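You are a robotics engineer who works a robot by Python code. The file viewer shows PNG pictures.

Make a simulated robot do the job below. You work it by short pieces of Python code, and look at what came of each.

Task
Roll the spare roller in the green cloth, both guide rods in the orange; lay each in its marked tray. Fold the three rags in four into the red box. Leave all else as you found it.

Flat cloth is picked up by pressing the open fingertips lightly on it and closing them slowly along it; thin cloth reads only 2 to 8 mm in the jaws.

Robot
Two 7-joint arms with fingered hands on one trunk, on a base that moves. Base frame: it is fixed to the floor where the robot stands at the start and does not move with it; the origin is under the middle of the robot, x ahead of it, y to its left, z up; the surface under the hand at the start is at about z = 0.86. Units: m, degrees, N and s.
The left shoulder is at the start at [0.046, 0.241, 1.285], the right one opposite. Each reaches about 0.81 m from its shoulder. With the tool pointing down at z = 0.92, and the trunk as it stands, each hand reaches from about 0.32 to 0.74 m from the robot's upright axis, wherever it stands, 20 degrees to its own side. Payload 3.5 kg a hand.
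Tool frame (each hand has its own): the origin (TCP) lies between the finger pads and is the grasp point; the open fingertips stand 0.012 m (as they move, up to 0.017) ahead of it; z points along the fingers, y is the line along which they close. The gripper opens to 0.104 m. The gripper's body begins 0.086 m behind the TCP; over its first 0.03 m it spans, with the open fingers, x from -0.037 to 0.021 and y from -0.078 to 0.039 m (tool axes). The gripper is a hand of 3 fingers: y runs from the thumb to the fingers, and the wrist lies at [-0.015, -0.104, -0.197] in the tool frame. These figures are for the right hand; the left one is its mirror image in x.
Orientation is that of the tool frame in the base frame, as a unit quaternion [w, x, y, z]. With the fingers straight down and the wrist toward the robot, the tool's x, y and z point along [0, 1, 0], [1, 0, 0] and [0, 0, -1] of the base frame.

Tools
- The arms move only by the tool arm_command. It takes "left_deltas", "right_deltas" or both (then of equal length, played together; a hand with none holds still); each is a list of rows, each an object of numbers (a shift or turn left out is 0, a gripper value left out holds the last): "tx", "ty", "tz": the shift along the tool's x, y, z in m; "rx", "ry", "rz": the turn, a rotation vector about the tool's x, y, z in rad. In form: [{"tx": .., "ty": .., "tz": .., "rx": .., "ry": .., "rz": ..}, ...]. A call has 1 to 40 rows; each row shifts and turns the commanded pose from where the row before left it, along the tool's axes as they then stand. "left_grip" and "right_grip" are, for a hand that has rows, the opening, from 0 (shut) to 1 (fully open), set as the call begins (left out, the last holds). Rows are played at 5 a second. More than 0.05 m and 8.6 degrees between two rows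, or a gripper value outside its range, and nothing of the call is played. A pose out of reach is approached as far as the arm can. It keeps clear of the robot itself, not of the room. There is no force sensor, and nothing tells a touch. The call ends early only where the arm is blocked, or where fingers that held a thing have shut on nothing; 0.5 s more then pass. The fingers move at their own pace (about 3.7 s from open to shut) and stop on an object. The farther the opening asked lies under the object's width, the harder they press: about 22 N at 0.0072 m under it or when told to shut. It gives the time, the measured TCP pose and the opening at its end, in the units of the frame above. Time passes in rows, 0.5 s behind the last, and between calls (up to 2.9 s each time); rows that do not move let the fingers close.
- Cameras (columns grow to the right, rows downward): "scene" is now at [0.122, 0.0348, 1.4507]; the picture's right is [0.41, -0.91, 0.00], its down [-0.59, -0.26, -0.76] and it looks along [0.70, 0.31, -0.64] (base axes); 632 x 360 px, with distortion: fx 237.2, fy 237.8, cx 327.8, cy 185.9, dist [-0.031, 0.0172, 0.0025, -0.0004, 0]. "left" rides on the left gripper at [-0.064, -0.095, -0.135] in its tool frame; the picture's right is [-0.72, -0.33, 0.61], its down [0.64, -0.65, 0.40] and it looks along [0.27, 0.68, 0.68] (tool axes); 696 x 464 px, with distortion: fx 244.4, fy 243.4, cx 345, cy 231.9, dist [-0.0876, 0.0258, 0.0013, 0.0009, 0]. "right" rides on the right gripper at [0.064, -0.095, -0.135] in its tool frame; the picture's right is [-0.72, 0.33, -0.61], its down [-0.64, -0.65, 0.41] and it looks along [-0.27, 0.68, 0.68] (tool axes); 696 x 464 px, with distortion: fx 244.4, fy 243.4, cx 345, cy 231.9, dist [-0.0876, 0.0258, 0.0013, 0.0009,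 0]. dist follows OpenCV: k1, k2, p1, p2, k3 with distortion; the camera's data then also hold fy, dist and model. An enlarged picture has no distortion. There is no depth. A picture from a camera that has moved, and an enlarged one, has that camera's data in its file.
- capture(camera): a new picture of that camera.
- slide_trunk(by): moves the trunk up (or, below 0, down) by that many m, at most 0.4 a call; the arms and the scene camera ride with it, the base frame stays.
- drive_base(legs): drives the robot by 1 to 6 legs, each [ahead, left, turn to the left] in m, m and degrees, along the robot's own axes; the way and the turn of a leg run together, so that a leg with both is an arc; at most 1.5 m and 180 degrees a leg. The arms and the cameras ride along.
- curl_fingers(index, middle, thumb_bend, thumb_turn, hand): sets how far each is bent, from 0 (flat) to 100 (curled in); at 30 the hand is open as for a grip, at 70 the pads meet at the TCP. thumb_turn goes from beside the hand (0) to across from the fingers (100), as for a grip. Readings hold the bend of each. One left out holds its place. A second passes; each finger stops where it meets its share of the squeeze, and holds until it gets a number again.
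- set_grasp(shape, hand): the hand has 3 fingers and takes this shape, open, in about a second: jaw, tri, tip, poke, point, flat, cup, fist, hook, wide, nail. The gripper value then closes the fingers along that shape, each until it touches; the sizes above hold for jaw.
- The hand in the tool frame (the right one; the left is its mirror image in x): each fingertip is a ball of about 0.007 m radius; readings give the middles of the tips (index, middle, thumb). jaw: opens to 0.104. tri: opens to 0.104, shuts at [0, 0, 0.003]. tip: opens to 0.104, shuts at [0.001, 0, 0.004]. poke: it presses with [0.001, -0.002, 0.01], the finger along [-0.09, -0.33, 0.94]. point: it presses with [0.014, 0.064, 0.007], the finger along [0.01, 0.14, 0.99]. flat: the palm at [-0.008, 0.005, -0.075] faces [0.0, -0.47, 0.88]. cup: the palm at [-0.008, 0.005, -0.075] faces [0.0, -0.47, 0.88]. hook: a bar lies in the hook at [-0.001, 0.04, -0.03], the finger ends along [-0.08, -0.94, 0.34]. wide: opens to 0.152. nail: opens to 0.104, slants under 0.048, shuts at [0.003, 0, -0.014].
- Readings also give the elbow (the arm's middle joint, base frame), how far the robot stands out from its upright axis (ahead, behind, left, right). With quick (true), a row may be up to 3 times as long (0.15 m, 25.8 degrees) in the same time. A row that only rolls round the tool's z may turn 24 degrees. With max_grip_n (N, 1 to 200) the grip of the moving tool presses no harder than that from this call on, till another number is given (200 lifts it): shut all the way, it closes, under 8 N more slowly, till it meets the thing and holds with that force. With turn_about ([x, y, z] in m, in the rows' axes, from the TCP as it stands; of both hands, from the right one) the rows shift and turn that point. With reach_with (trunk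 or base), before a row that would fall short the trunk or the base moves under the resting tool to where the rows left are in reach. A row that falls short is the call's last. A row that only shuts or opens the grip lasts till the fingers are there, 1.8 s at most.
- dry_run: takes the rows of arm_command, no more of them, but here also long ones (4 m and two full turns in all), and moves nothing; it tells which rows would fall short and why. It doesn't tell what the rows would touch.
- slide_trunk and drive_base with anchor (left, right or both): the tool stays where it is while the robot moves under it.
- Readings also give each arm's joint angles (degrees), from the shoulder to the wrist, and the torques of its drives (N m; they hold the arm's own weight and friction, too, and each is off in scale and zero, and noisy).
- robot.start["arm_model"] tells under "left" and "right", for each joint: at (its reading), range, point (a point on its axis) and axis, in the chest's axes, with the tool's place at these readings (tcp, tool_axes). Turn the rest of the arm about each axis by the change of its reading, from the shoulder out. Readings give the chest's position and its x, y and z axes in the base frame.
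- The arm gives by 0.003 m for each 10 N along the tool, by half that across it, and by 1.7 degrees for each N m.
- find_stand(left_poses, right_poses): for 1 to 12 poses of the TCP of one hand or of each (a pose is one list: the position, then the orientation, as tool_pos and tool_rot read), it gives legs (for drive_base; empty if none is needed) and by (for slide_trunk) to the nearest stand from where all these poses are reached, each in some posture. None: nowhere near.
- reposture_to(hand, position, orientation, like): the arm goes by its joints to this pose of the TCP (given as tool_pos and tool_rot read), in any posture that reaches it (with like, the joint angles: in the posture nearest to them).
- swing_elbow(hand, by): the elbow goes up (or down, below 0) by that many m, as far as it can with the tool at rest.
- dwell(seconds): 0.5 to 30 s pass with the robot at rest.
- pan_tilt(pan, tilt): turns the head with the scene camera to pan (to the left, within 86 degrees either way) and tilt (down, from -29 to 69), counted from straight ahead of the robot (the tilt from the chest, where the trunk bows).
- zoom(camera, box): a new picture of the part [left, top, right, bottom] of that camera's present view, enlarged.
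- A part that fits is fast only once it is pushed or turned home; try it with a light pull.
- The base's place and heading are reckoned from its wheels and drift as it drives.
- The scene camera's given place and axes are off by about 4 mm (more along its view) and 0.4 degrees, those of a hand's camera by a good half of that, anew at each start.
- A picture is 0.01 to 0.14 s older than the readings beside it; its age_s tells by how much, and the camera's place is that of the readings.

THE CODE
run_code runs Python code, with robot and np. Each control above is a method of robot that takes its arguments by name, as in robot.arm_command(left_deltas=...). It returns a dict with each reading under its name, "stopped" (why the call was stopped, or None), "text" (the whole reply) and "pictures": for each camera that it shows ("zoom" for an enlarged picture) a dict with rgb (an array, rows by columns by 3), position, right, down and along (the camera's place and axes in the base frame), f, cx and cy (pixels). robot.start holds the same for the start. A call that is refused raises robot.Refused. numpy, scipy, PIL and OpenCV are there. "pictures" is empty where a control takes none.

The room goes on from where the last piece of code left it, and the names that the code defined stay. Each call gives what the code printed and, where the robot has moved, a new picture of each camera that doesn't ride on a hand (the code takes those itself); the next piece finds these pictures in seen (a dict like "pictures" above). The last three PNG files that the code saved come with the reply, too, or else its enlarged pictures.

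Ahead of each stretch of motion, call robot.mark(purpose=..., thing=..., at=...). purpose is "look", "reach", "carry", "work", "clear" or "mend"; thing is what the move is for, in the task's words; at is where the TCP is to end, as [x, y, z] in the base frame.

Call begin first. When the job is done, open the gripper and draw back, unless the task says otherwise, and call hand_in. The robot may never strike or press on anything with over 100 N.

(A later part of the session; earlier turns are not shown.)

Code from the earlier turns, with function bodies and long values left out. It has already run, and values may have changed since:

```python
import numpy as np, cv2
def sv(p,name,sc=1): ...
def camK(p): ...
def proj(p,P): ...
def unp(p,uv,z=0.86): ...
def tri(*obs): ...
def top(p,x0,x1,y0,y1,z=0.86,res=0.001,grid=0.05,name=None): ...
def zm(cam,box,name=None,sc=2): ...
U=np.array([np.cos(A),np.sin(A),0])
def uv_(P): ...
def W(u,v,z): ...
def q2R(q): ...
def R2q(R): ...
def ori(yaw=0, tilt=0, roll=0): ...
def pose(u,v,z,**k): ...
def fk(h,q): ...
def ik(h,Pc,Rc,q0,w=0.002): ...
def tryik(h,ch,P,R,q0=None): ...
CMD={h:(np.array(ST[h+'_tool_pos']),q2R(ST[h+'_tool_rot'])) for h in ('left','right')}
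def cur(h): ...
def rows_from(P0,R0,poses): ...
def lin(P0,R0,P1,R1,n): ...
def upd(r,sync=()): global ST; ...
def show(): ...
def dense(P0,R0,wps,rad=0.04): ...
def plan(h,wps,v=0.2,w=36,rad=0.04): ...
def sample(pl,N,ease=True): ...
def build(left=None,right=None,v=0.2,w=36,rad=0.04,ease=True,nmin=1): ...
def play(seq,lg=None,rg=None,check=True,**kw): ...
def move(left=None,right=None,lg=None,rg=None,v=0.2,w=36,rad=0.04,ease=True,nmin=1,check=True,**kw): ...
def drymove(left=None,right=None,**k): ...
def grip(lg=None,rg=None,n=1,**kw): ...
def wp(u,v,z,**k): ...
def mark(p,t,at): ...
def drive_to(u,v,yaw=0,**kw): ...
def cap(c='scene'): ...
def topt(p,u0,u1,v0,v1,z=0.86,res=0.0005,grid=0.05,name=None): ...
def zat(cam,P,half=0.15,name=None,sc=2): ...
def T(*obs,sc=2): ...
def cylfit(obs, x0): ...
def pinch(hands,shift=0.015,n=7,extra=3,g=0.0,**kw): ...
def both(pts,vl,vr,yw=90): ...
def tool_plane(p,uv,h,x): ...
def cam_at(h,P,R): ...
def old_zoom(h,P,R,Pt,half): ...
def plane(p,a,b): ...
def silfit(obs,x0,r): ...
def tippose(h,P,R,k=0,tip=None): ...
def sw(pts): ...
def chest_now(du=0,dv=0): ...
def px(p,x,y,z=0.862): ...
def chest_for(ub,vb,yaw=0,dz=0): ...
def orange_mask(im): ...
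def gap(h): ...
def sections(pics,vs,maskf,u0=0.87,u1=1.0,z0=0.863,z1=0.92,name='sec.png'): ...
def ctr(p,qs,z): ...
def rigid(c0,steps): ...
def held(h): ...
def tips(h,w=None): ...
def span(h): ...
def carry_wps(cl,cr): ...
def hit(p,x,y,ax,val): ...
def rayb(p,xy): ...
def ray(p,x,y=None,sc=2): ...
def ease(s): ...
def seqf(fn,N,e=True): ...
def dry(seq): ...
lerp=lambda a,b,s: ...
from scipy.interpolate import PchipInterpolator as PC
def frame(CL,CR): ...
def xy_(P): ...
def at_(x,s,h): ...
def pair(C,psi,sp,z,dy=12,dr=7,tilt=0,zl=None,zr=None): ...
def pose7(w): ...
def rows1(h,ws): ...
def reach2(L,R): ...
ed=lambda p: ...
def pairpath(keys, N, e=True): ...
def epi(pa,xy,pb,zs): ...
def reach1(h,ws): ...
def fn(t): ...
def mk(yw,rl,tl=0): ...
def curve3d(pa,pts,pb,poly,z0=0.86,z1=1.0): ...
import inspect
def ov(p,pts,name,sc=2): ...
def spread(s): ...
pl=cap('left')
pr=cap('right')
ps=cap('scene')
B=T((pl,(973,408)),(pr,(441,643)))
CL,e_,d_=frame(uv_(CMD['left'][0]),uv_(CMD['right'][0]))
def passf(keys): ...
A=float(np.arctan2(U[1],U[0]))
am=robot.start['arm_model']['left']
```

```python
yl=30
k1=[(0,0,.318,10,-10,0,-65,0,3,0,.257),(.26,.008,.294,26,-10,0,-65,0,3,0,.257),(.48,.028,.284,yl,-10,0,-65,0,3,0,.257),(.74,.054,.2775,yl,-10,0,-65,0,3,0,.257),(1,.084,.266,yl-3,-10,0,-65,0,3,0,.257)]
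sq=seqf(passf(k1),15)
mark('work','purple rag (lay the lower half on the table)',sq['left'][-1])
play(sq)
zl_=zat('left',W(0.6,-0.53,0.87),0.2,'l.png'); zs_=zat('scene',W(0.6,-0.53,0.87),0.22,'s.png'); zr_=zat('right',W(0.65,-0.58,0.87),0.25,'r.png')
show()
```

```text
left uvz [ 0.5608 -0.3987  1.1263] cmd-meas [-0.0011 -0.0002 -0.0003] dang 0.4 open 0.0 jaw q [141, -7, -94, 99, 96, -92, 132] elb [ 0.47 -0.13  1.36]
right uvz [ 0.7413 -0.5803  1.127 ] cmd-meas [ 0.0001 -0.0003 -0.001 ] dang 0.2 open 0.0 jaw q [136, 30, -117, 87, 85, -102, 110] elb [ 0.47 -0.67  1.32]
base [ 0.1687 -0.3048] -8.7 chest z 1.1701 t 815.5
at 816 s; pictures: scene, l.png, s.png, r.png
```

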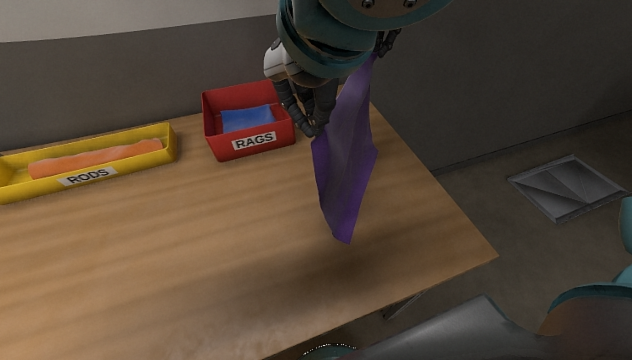

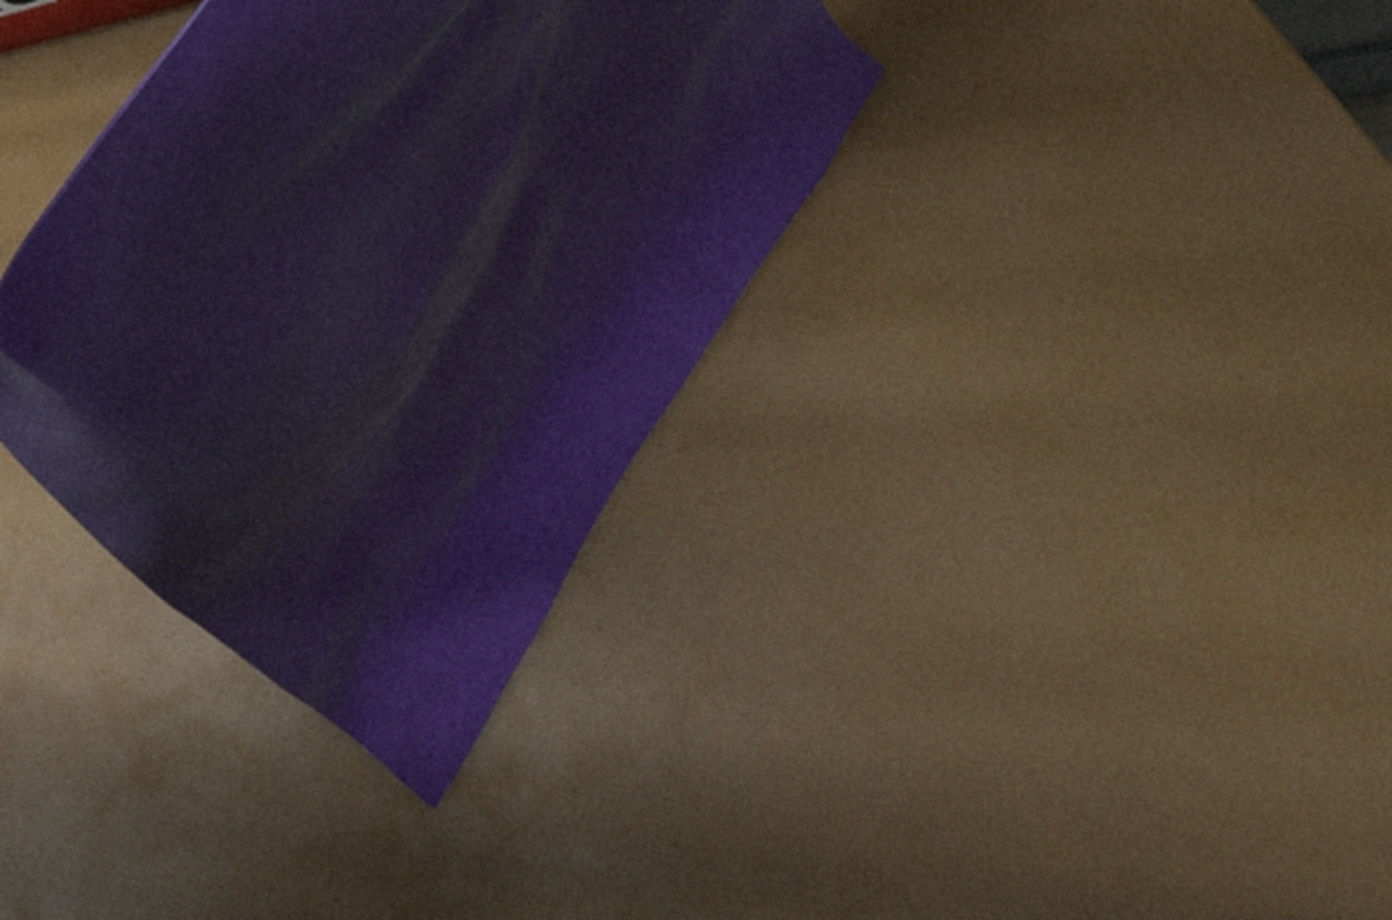

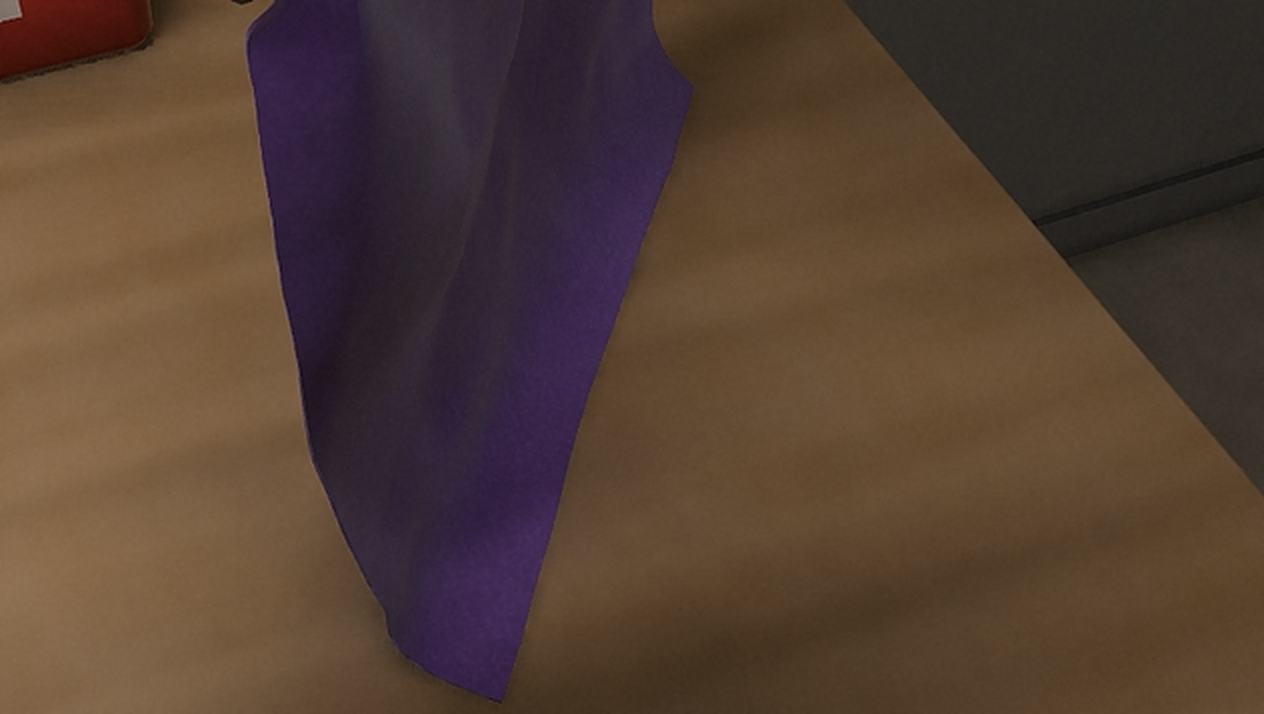

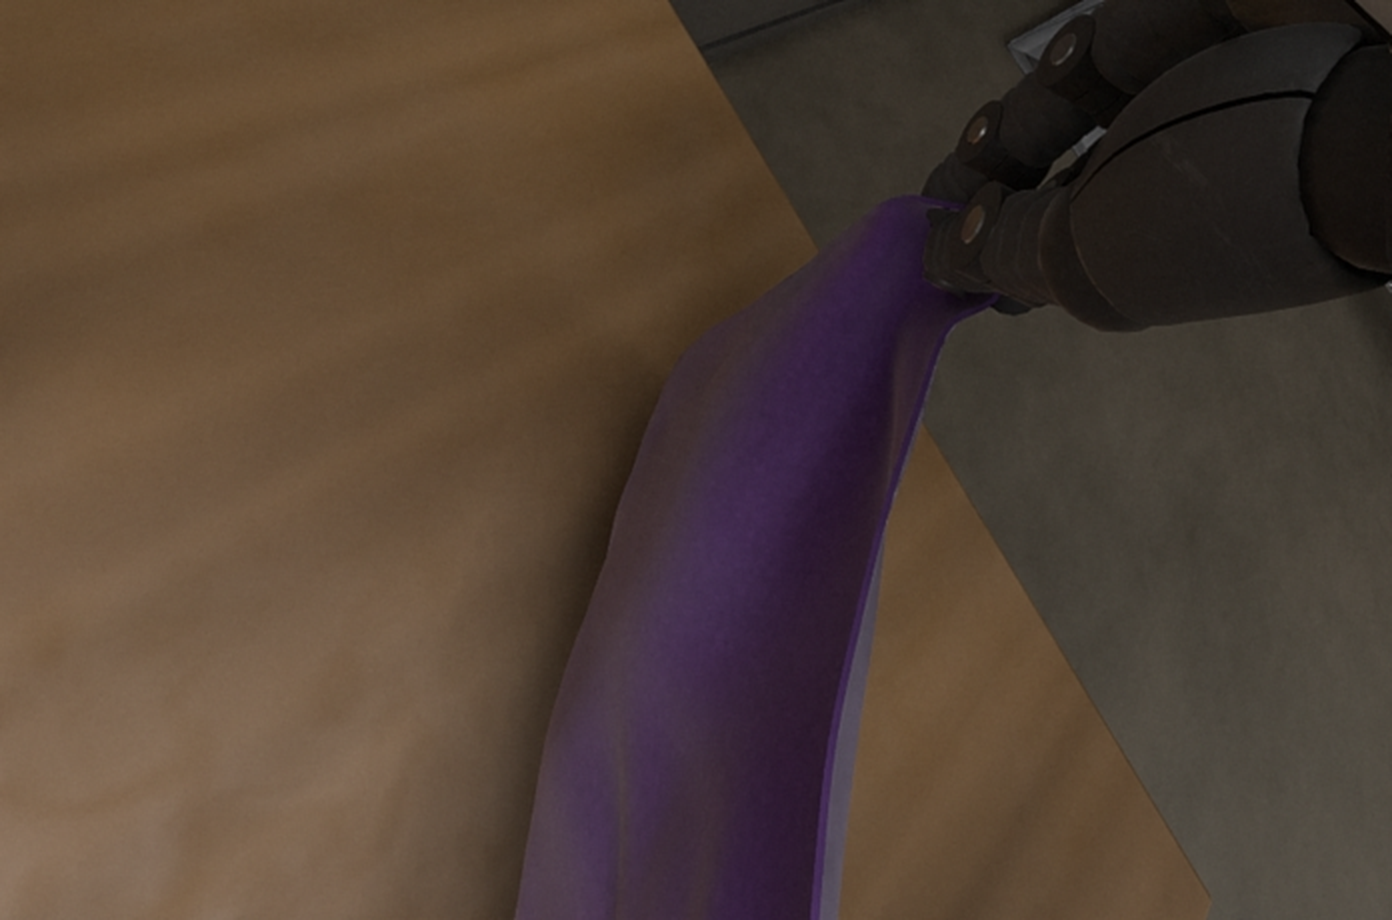

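```python
a=px(zs_,503,703); b=px(zs_,693,91); print(a,xy_(a),b,xy_(b))
a2=px(zl_,437,808); b2=px(zl_,884,70); print(a2,xy_(a2),b2,xy_(b2))
k2=[(0,.084,.266,27,-10,0,-65,0,3,0,.257),(.3,.143,.234,17,-8,0,-66,0,3,0,.257),(.6,.198,.188,6,-6,0,-68,0,3,0,.257),(.83,.231,.147,-2,-4,0,-69,0,3,0,.257),(1,.246,.114,-6,-3,0,-70,0,3,0,.257)]
sq=seqf(passf(k2),14); print(dry(sq))
print(uv_(sq['left'][-1][0]),uv_(sq['right'][-1][0]))
```

```text
[ 0.5004 -0.4392  0.862 ] (np.float64(-0.013435028842544411), np.float64(0.01357645019878171)) [ 0.7239 -0.6188  0.862 ] (np.float64(0.27159971465375293), np.float64(0.04461843789287109))
[ 0.5028 -0.441   0.862 ] (np.float64(-0.010465180361560847), np.float64(0.014000714267493669)) [ 0.7283 -0.623   0.862 ] (np.float64(0.27768083297195717), np.float64(0.0447598592491084))
every row is in reach
left fingertips at the last pose, as now bent (base frame): [[0.622, -0.393, 0.97], [0.626, -0.378, 0.969], [0.618, -0.384, 0.972]]
right fingertips at the last pose, as now bent (base frame): [[0.78, -0.597, 0.97], [0.76, -0.593, 0.971], [0.773, -0.59, 0.97]]
[ 0.6742 -0.2844  0.974 ] [ 0.856  -0.4661  0.974 ]
at 816 s; pictures: scene
```

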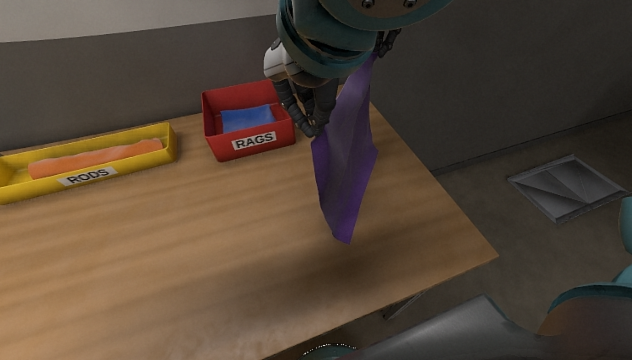

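```python
CL,e_,d_=frame((a+a2)/2,(b+b2)/2); print(CL,e_,d_,np.linalg.norm(((a+a2)-(b+b2))[:2])/2)
xl0,sl0=xy_(uv_(CMD['left'][0])); xr0,sr0=xy_(uv_(CMD['right'][0])); print(xl0,sl0,xr0,sr0, xy_((0.826,-0.416)))
def passg(keys):
    # t, xL,sL,hL, xR,sR,hR, yawL,rollL,tiltL, yawR,rollR,tiltR
    k=np.array(keys,float); f=PC(k[:,0],k[:,1:])
    def fn(t):
        xl,sl,hl,xr,sr,hr,yl,rl,tl,yr,rr,tr=f(t)
        return {'left':wp(*at_(xl,sl,hl),yaw=yl,roll=rl,tilt=tl),'right':wp(*at_(xr,sr,hr),yaw=yr,roll=rr,tilt=tr)}
    return fn
k2=[(0,xl0,sl0,.266,xr0,sr0,.266,27,-10,0,-65,0,3),
    (.32,.014,.118,.236,.2705,.105,.236,19,-8,0,-65,0,3),
    (.62,.012,.165,.190,.269,.162,.190,10,-6,0,-66,0,3),
    (.85,.012,.195,.148,.269,.195,.148,3,-4,0,-67,0,3),
    (1,.012,.206,.118,.269,.206,.118,0,-3,0,-68,0,3)]
sq=seqf(passg(k2),14); print(dry(sq))
print(uv_(sq['left'][-1][0]),uv_(sq['right'][-1][0]))
```

```text
[ 0.5016 -0.4401  0.    ] [-0.77883394  0.62723018  0.        ] [0.62723018 0.77883394 0.        ] 0.2882514353823758
0.019408368227477116 0.06853003168499669 0.2748902183085007 0.0409836293940006 (np.float64(0.2375374815017707), np.float64(0.22224336858902197))
every row is in reach
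left fingertips at the last pose, as now bent (base frame): [[0.588, -0.391, 0.974], [0.591, -0.375, 0.973], [0.584, -0.382, 0.976]]
right fingertips at the last pose, as now bent (base frame): [[0.768, -0.577, 0.974], [0.747, -0.574, 0.975], [0.76, -0.57, 0.974]]
[ 0.6402 -0.2872  0.978 ] [ 0.8403 -0.4484  0.978 ]
at 816 s; pictures: scene
```

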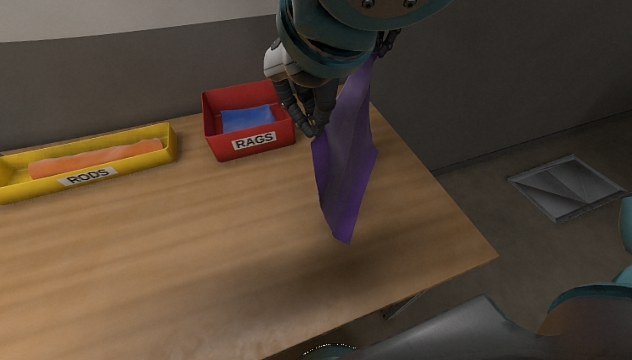

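```python
mark('work','purple rag (lay the lower half on the table)',sq['left'][-1])
play(sq)
zs_=zat('scene',W(0.66,-0.48,0.87),0.28,'s.png')
topt(zs_,0.42,0.92,-0.72,-0.22,z=0.862,name='t.png')
pr=cap('right'); sv(pr,'r.png',2)
show()
```

```text
left uvz [ 0.6416 -0.2875  0.9777] cmd-meas [-0.0014  0.0003  0.0003] dang 0.4 open 0.0 jaw q [121, 17, -111, 117, 64, -73, 108] elb [0.52 0.   1.27]
right uvz [ 0.8397 -0.4479  0.979 ] cmd-meas [ 0.0006 -0.0005 -0.001 ] dang 0.3 open 0.0 jaw q [108, -5, -118, 35, 80, -92, 106] elb [ 0.54 -0.49  1.2 ]
base [ 0.1687 -0.3048] -8.7 chest z 1.1702 t 819.4
at 819 s; pictures: scene, s.png, t.png, r.png
```

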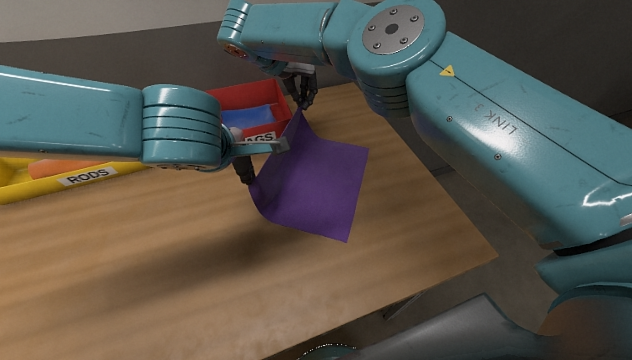

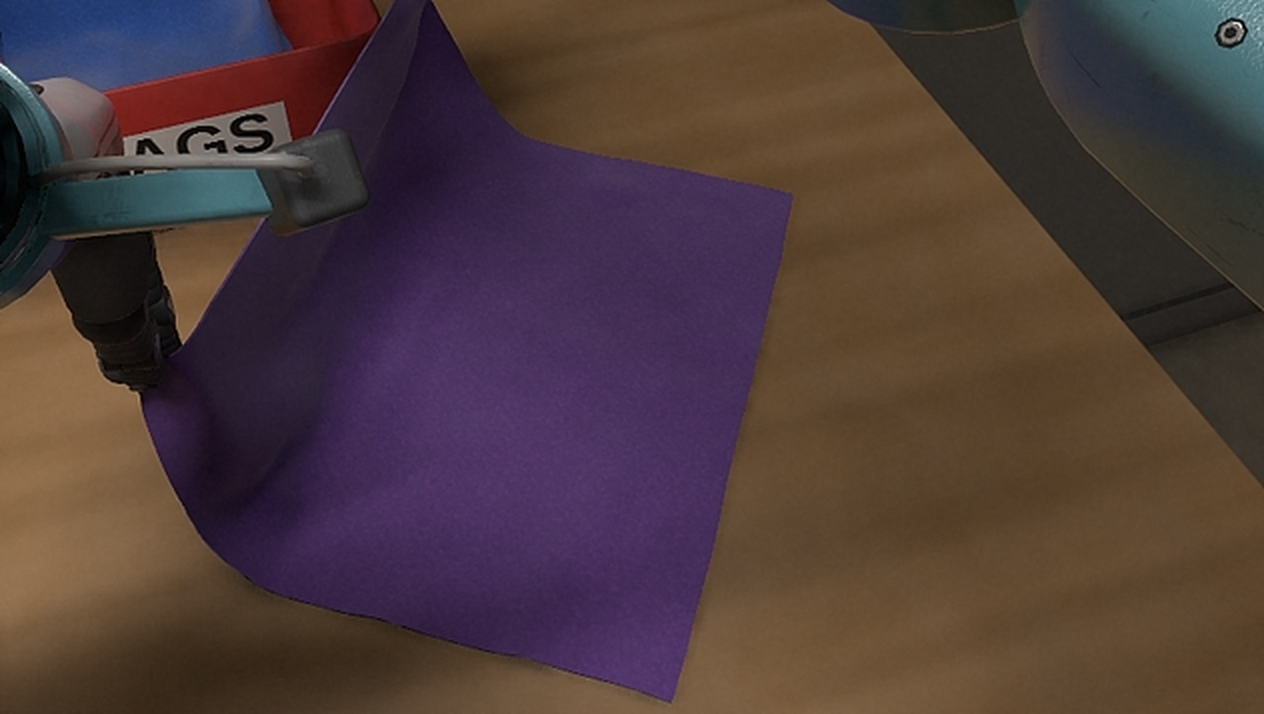

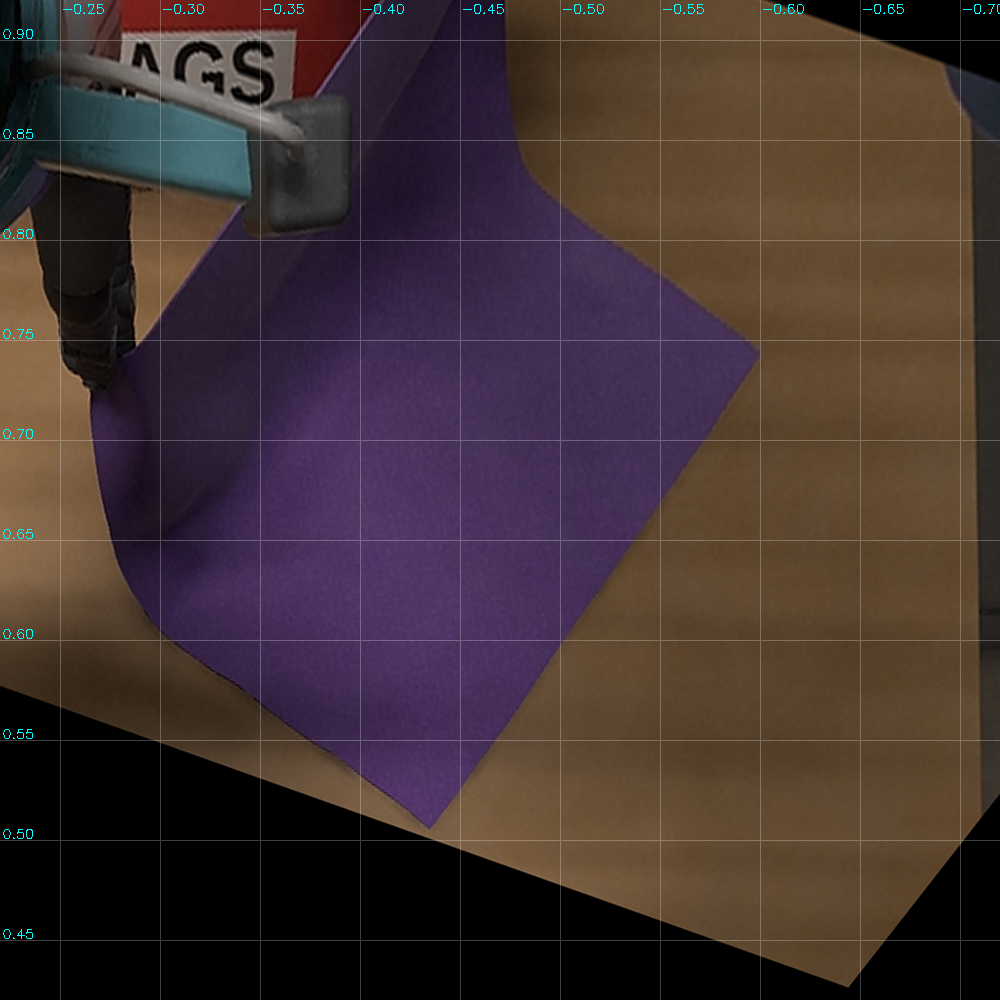

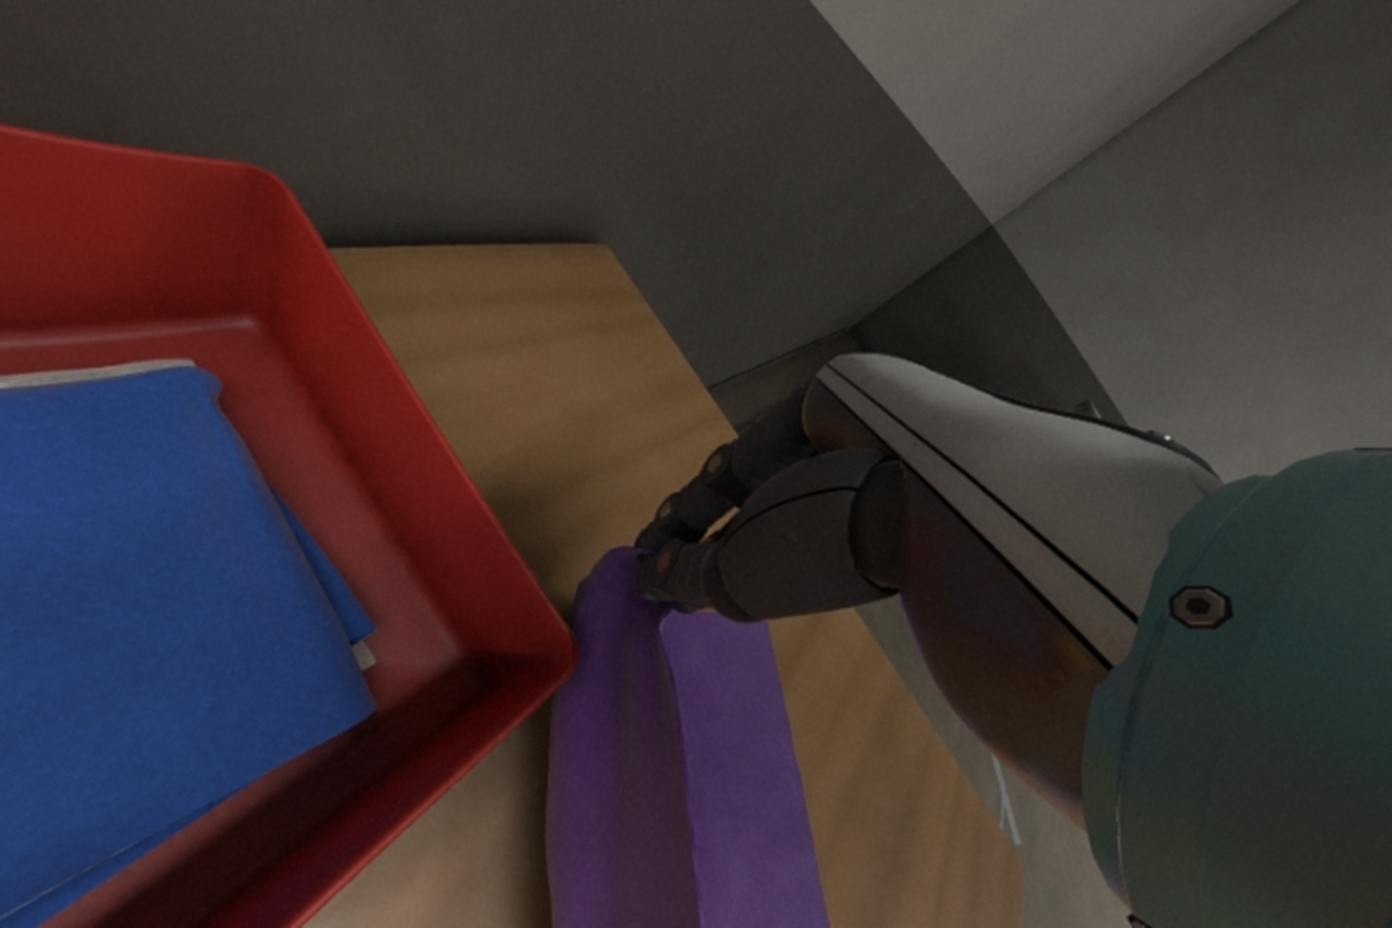

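```python
a=px(zs_,672,703); b=px(zs_,794,194); print(a,b,np.linalg.norm(a-b))
CL,e_,d_=frame(a,b); print(np.degrees(np.arctan2(d_[1],d_[0])))
for q in [(400,625),(290,597),(600,155),(540,140)]: print(xy_(px(zs_,*q)))
xl0,sl0=xy_(uv_(CMD['left'][0])); xr0,sr0=xy_(uv_(CMD['right'][0])); print(xl0,sl0,xr0,sr0)
for yf,rf in ((0,0),(-12,3),(-25,6)):
    k3=[(0,xl0,sl0,.118,xr0,sr0,.118,0,-3,0,-68,0,3),
    (.27,.014,.148,.118,.271,.148,.118,yf*.3,-3+(rf+3)*.3,0,-69,0,2),
    (.58,.013,.081,.092,.270,.083,.092,yf*.6,-3+(rf+3)*.6,0,-71,0,1),
    (.83,.013,.038,.052,.270,.041,.052,yf*.9,-3+(rf+3)*.9,0,-73,0,0),
    (1,.013,.022,.022,.270,.026,.022,yf,rf,0,-74,0,0)]
    sq=seqf(passg(k3),17); print(yf,dry(sq)[:400].split('\n')[0])
```

```text
[ 0.5053 -0.4349  0.862 ] [ 0.7433 -0.6008  0.862 ] 0.2901151667872605
55.12123480221299
(np.float64(0.003799491120049906), np.float64(0.11101501640421745))
(np.float64(0.0039085512576166204), np.float64(0.15789953523385242))
(np.float64(0.2926223435338433), np.float64(0.1037755465645033))
(np.float64(0.29574527574739556), np.float64(0.137767564662721))
0.02620604115321923 0.19830921160419096 0.2825417605971211 0.18049211483795954
0 every row is in reach
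-12 every row is in reach
-25 every row is in reach
at 819 s; pictures: scene
```

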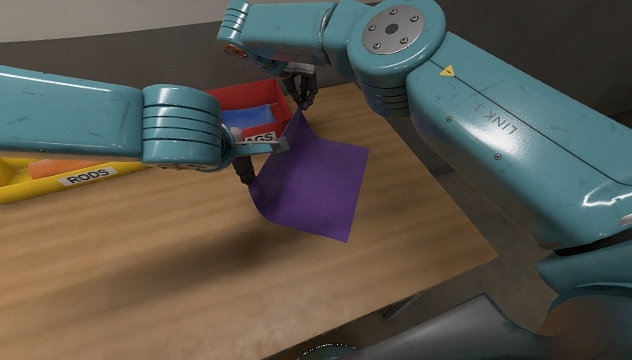

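```python
yf,rf=-12,3
k3=[(0,xl0,sl0,.118,xr0,sr0,.118,0,-3,0,-68,0,3),
    (.25,.017,.146,.118,.274,.140,.118,yf*.3,-3+(rf+3)*.3,0,-69,0,2),
    (.57,.014,.081,.092,.271,.082,.092,yf*.6,-3+(rf+3)*.6,0,-71,0,1),
    (.83,.013,.038,.052,.270,.041,.052,yf*.9,-3+(rf+3)*.9,0,-73,0,0),
    (1,.013,.022,.022,.270,.026,.022,yf,rf,0,-74,0,0)]
sq=seqf(passg(k3),17)
mark('work','purple rag (first fold)',sq['left'][-1])
play(sq)
zs_=zat('scene',W(0.66,-0.48,0.87),0.28,'s.png')
topt(zs_,0.42,0.92,-0.72,-0.22,z=0.866,name='t.png')
pr=cap('right'); pl=cap('left'); sv(np.hstack([pl['rgb'],pr['rgb']]),'r.png',1)
show()
```

```text
left uvz [ 0.5294 -0.4244  0.8825] cmd-meas [-0.0009  0.0001 -0.0005] dang 0.5 open 0.0 jaw q [93, -10, -103, 107, 46, -94, 108] elb [ 0.53 -0.14  1.13]
right uvz [ 0.7409 -0.5675  0.883 ] cmd-meas [ 0.0008 -0.0005 -0.001 ] dang 0.4 open 0.0 jaw q [105, 29, -116, 86, 70, -92, 134] elb [ 0.53 -0.66  1.18]
base [ 0.1687 -0.3048] -8.7 chest z 1.1704 t 823.3
at 825 s; pictures: scene, s.png, t.png, r.png
```

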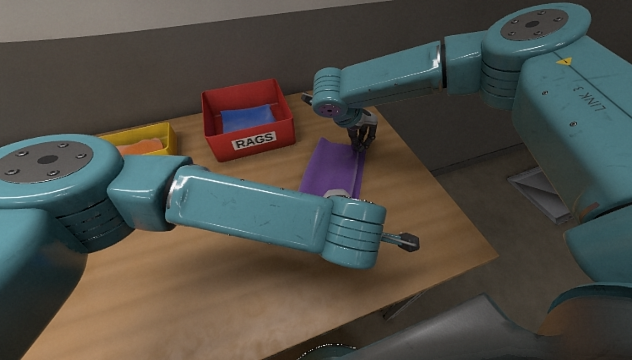

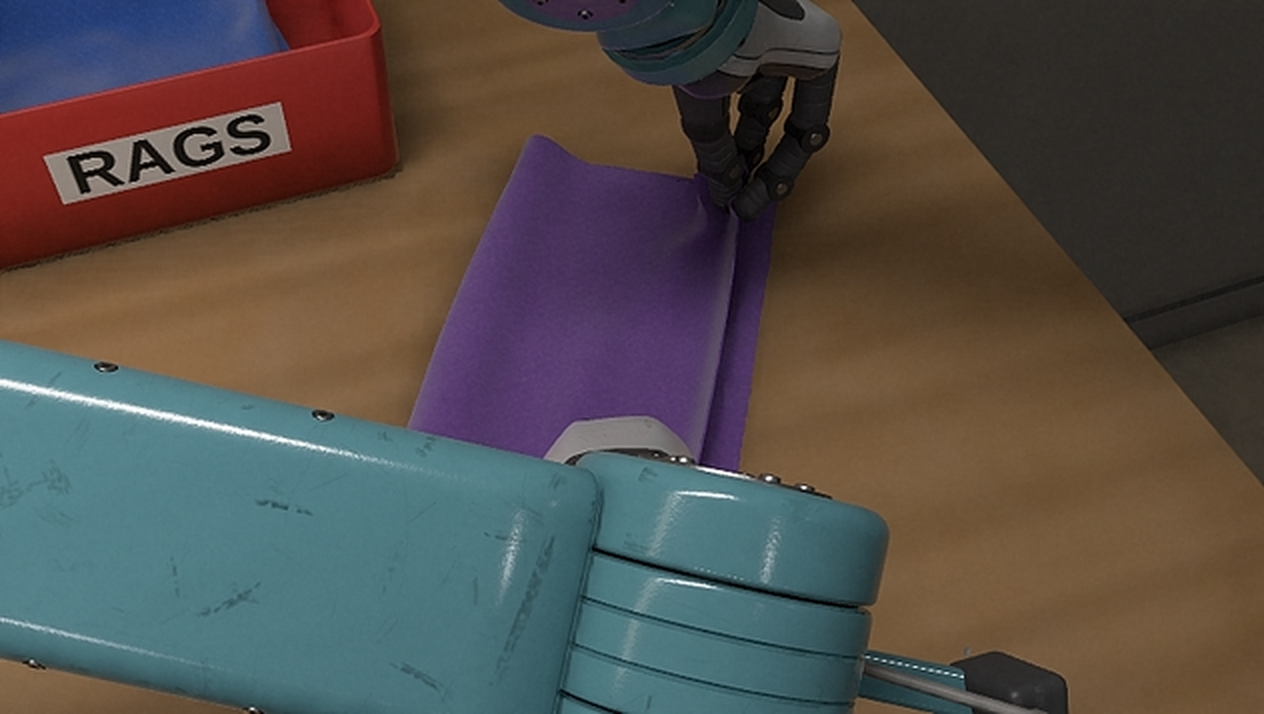

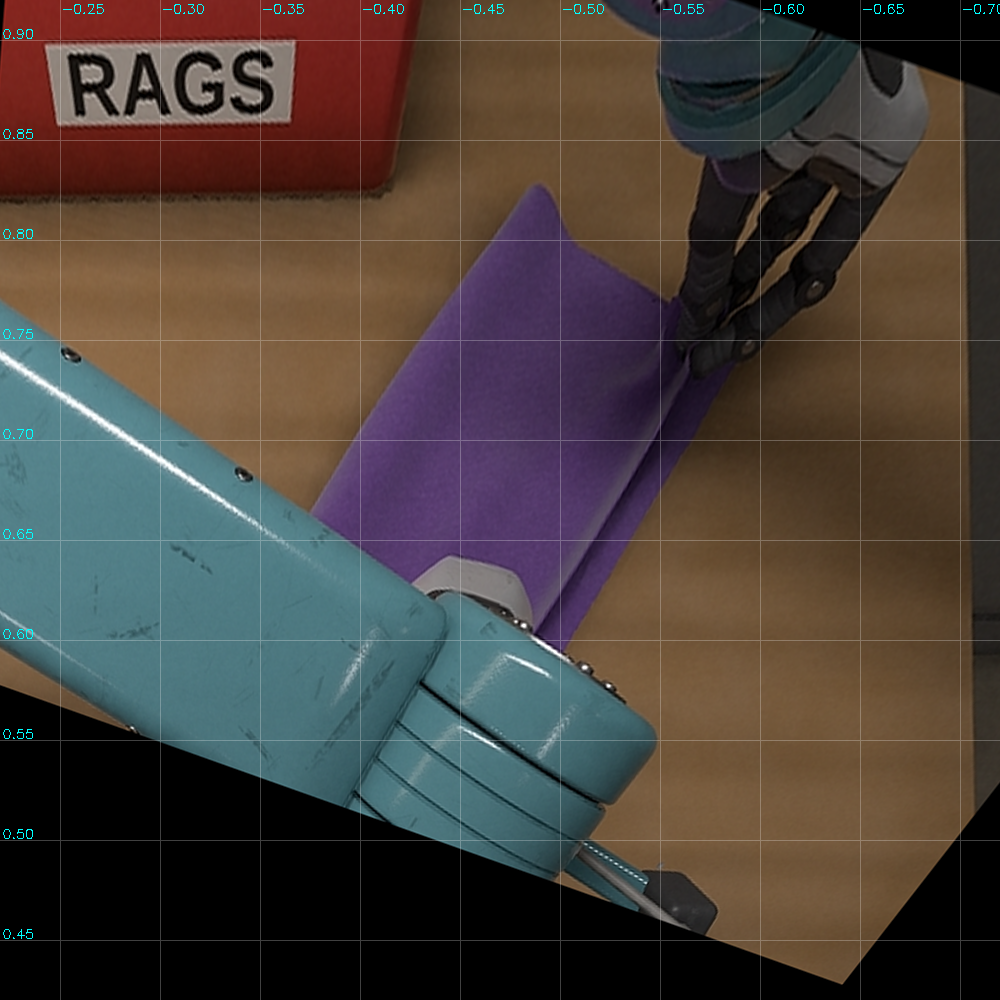

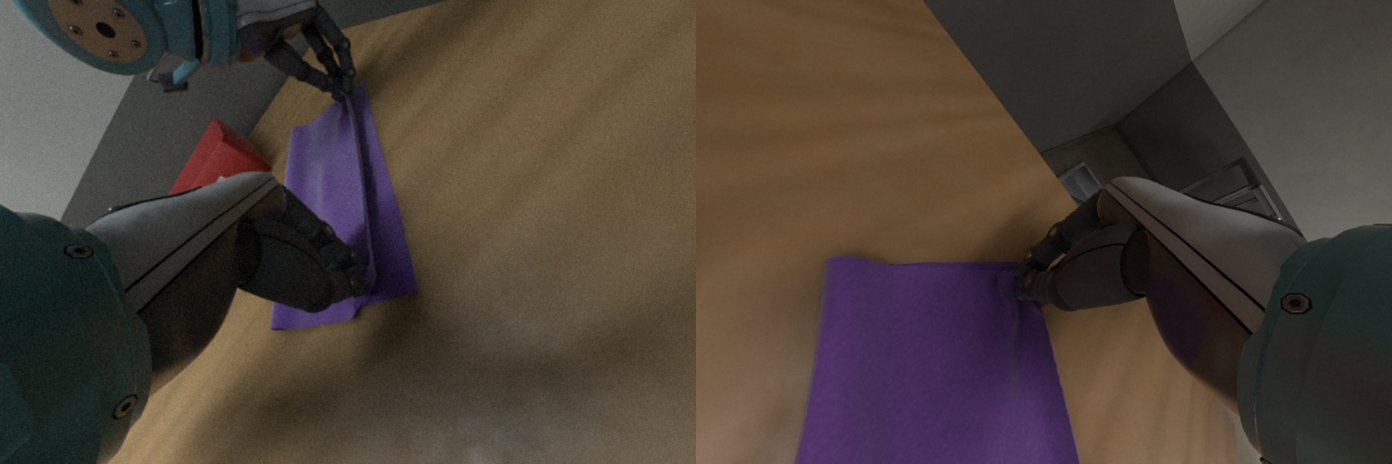

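```python
zl_=zat('left',W(0.55,-0.39,0.865),0.14,'l.png'); zr_=zat('right',W(0.77,-0.54,0.865),0.14,'r.png')
pl2=cap('left')
topt(pl2,0.45,0.85,-0.65,-0.25,z=0.865,name='t.png')
for nm,p,q,z in [('near fold',pl,(273*2,329*2),0.865),('near free corner',pl,(417*2,293*2),0.862),('far fold',pr,((827-696)*2,259*2),0.868),('far fold L',pl,(293*2,127*2),0.87),('far free',pl,(364*2,85*2),0.862)]:
    print(nm,np.round(xy_(px(p,*q,z)),4))
```

```text
near fold [-0.0052  0.1393]
near free corner [-0.0004 -0.0146]
far fold [0.2867 0.1418]
far fold L [0.3101 0.1424]
far free [0.2805 0.0043]
at 825 s; pictures: l.png, r.png, t.png
```

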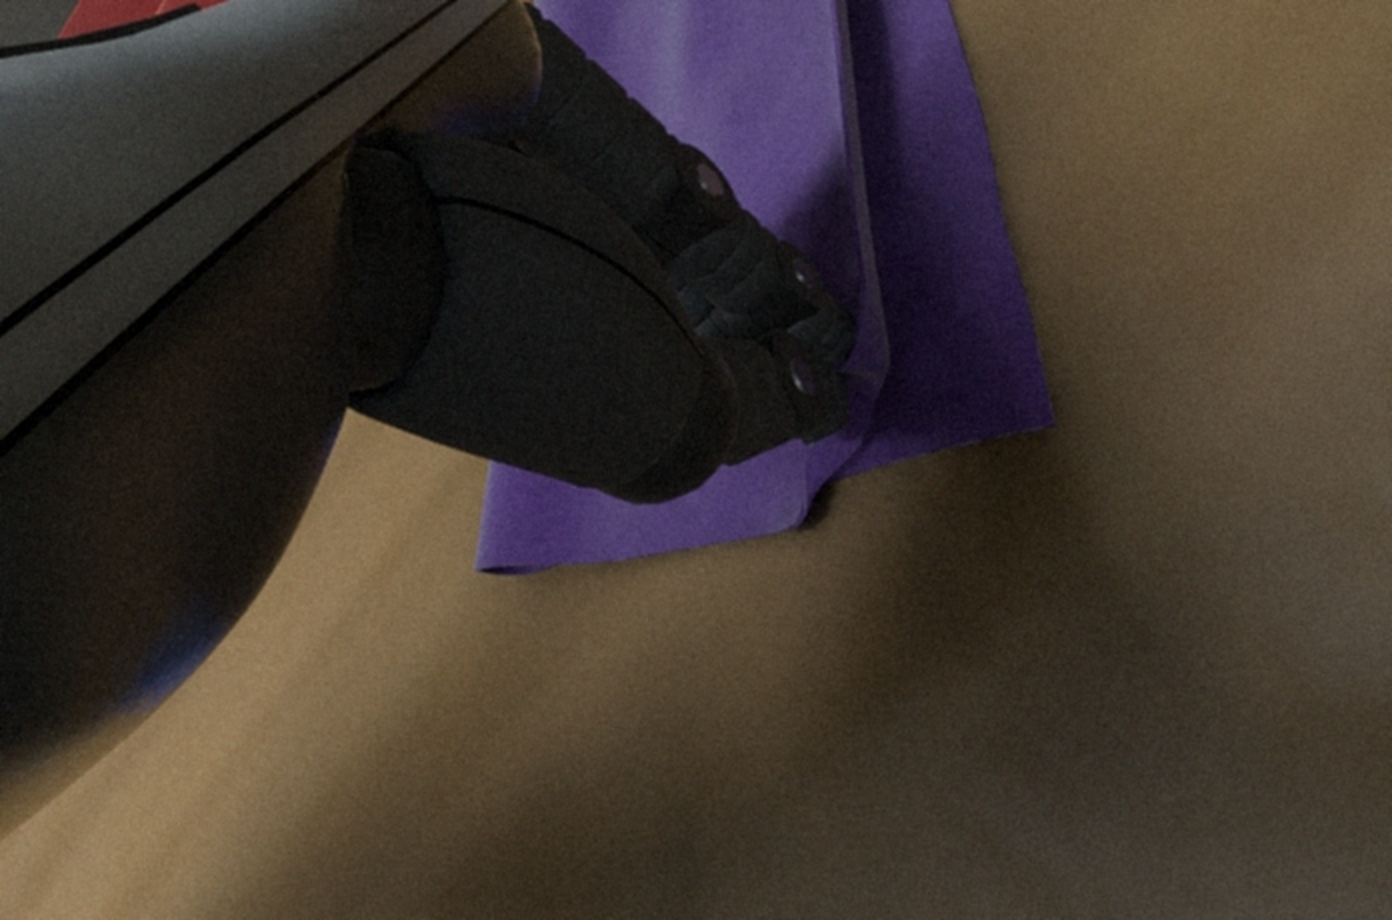

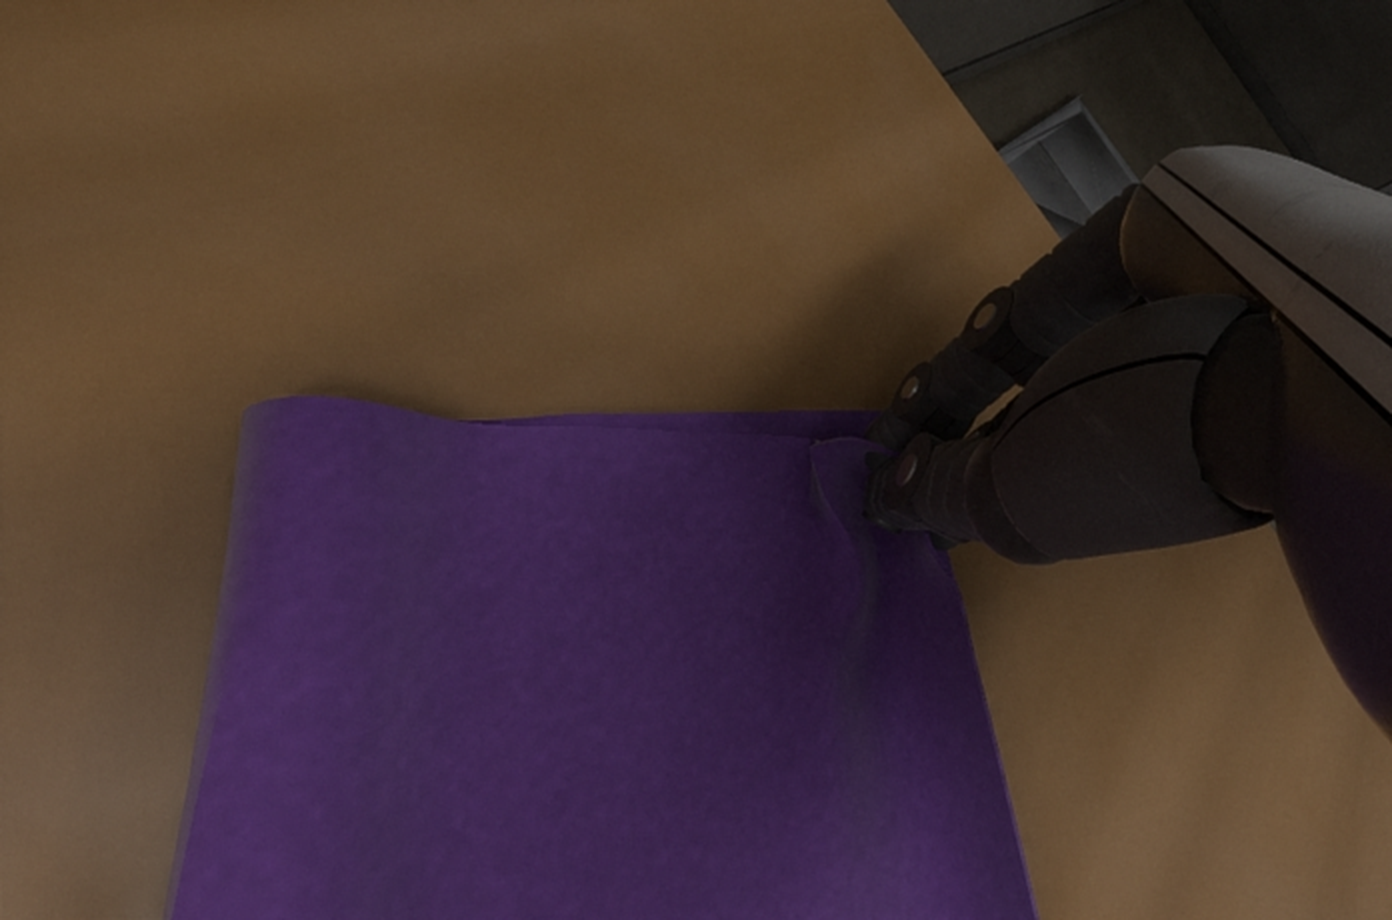

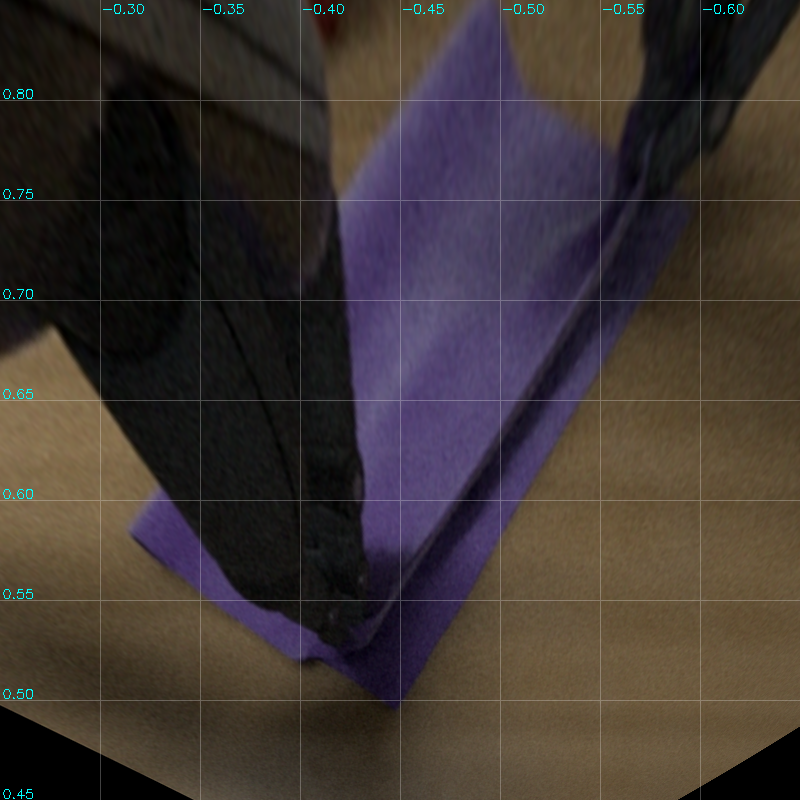

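```python
k4=[(0,.013,.022,.022,.270,.026,.022,yf,rf,0,-74,0,0),
    (.5,.015,.012,.023,.2715,.024,.022,yf,rf,0,-74,0,0),
    (1,.017,.004,.0205,.273,.0225,.0205,yf,rf,0,-74,0,0)]
sq=seqf(passg(k4),4)
mark('work','purple rag (first fold)',sq['left'][-1])
play(sq)
pl=cap('left'); pr=cap('right')
topt(pl,0.45,0.85,-0.65,-0.25,z=0.865,name='t.png')
zl_=zat('left',W(0.55,-0.39,0.865),0.14,'l.png'); zr_=zat('right',W(0.77,-0.54,0.865),0.14,'r.png')
```

```text
at 826 s; pictures: scene, t.png, l.png, r.png
```

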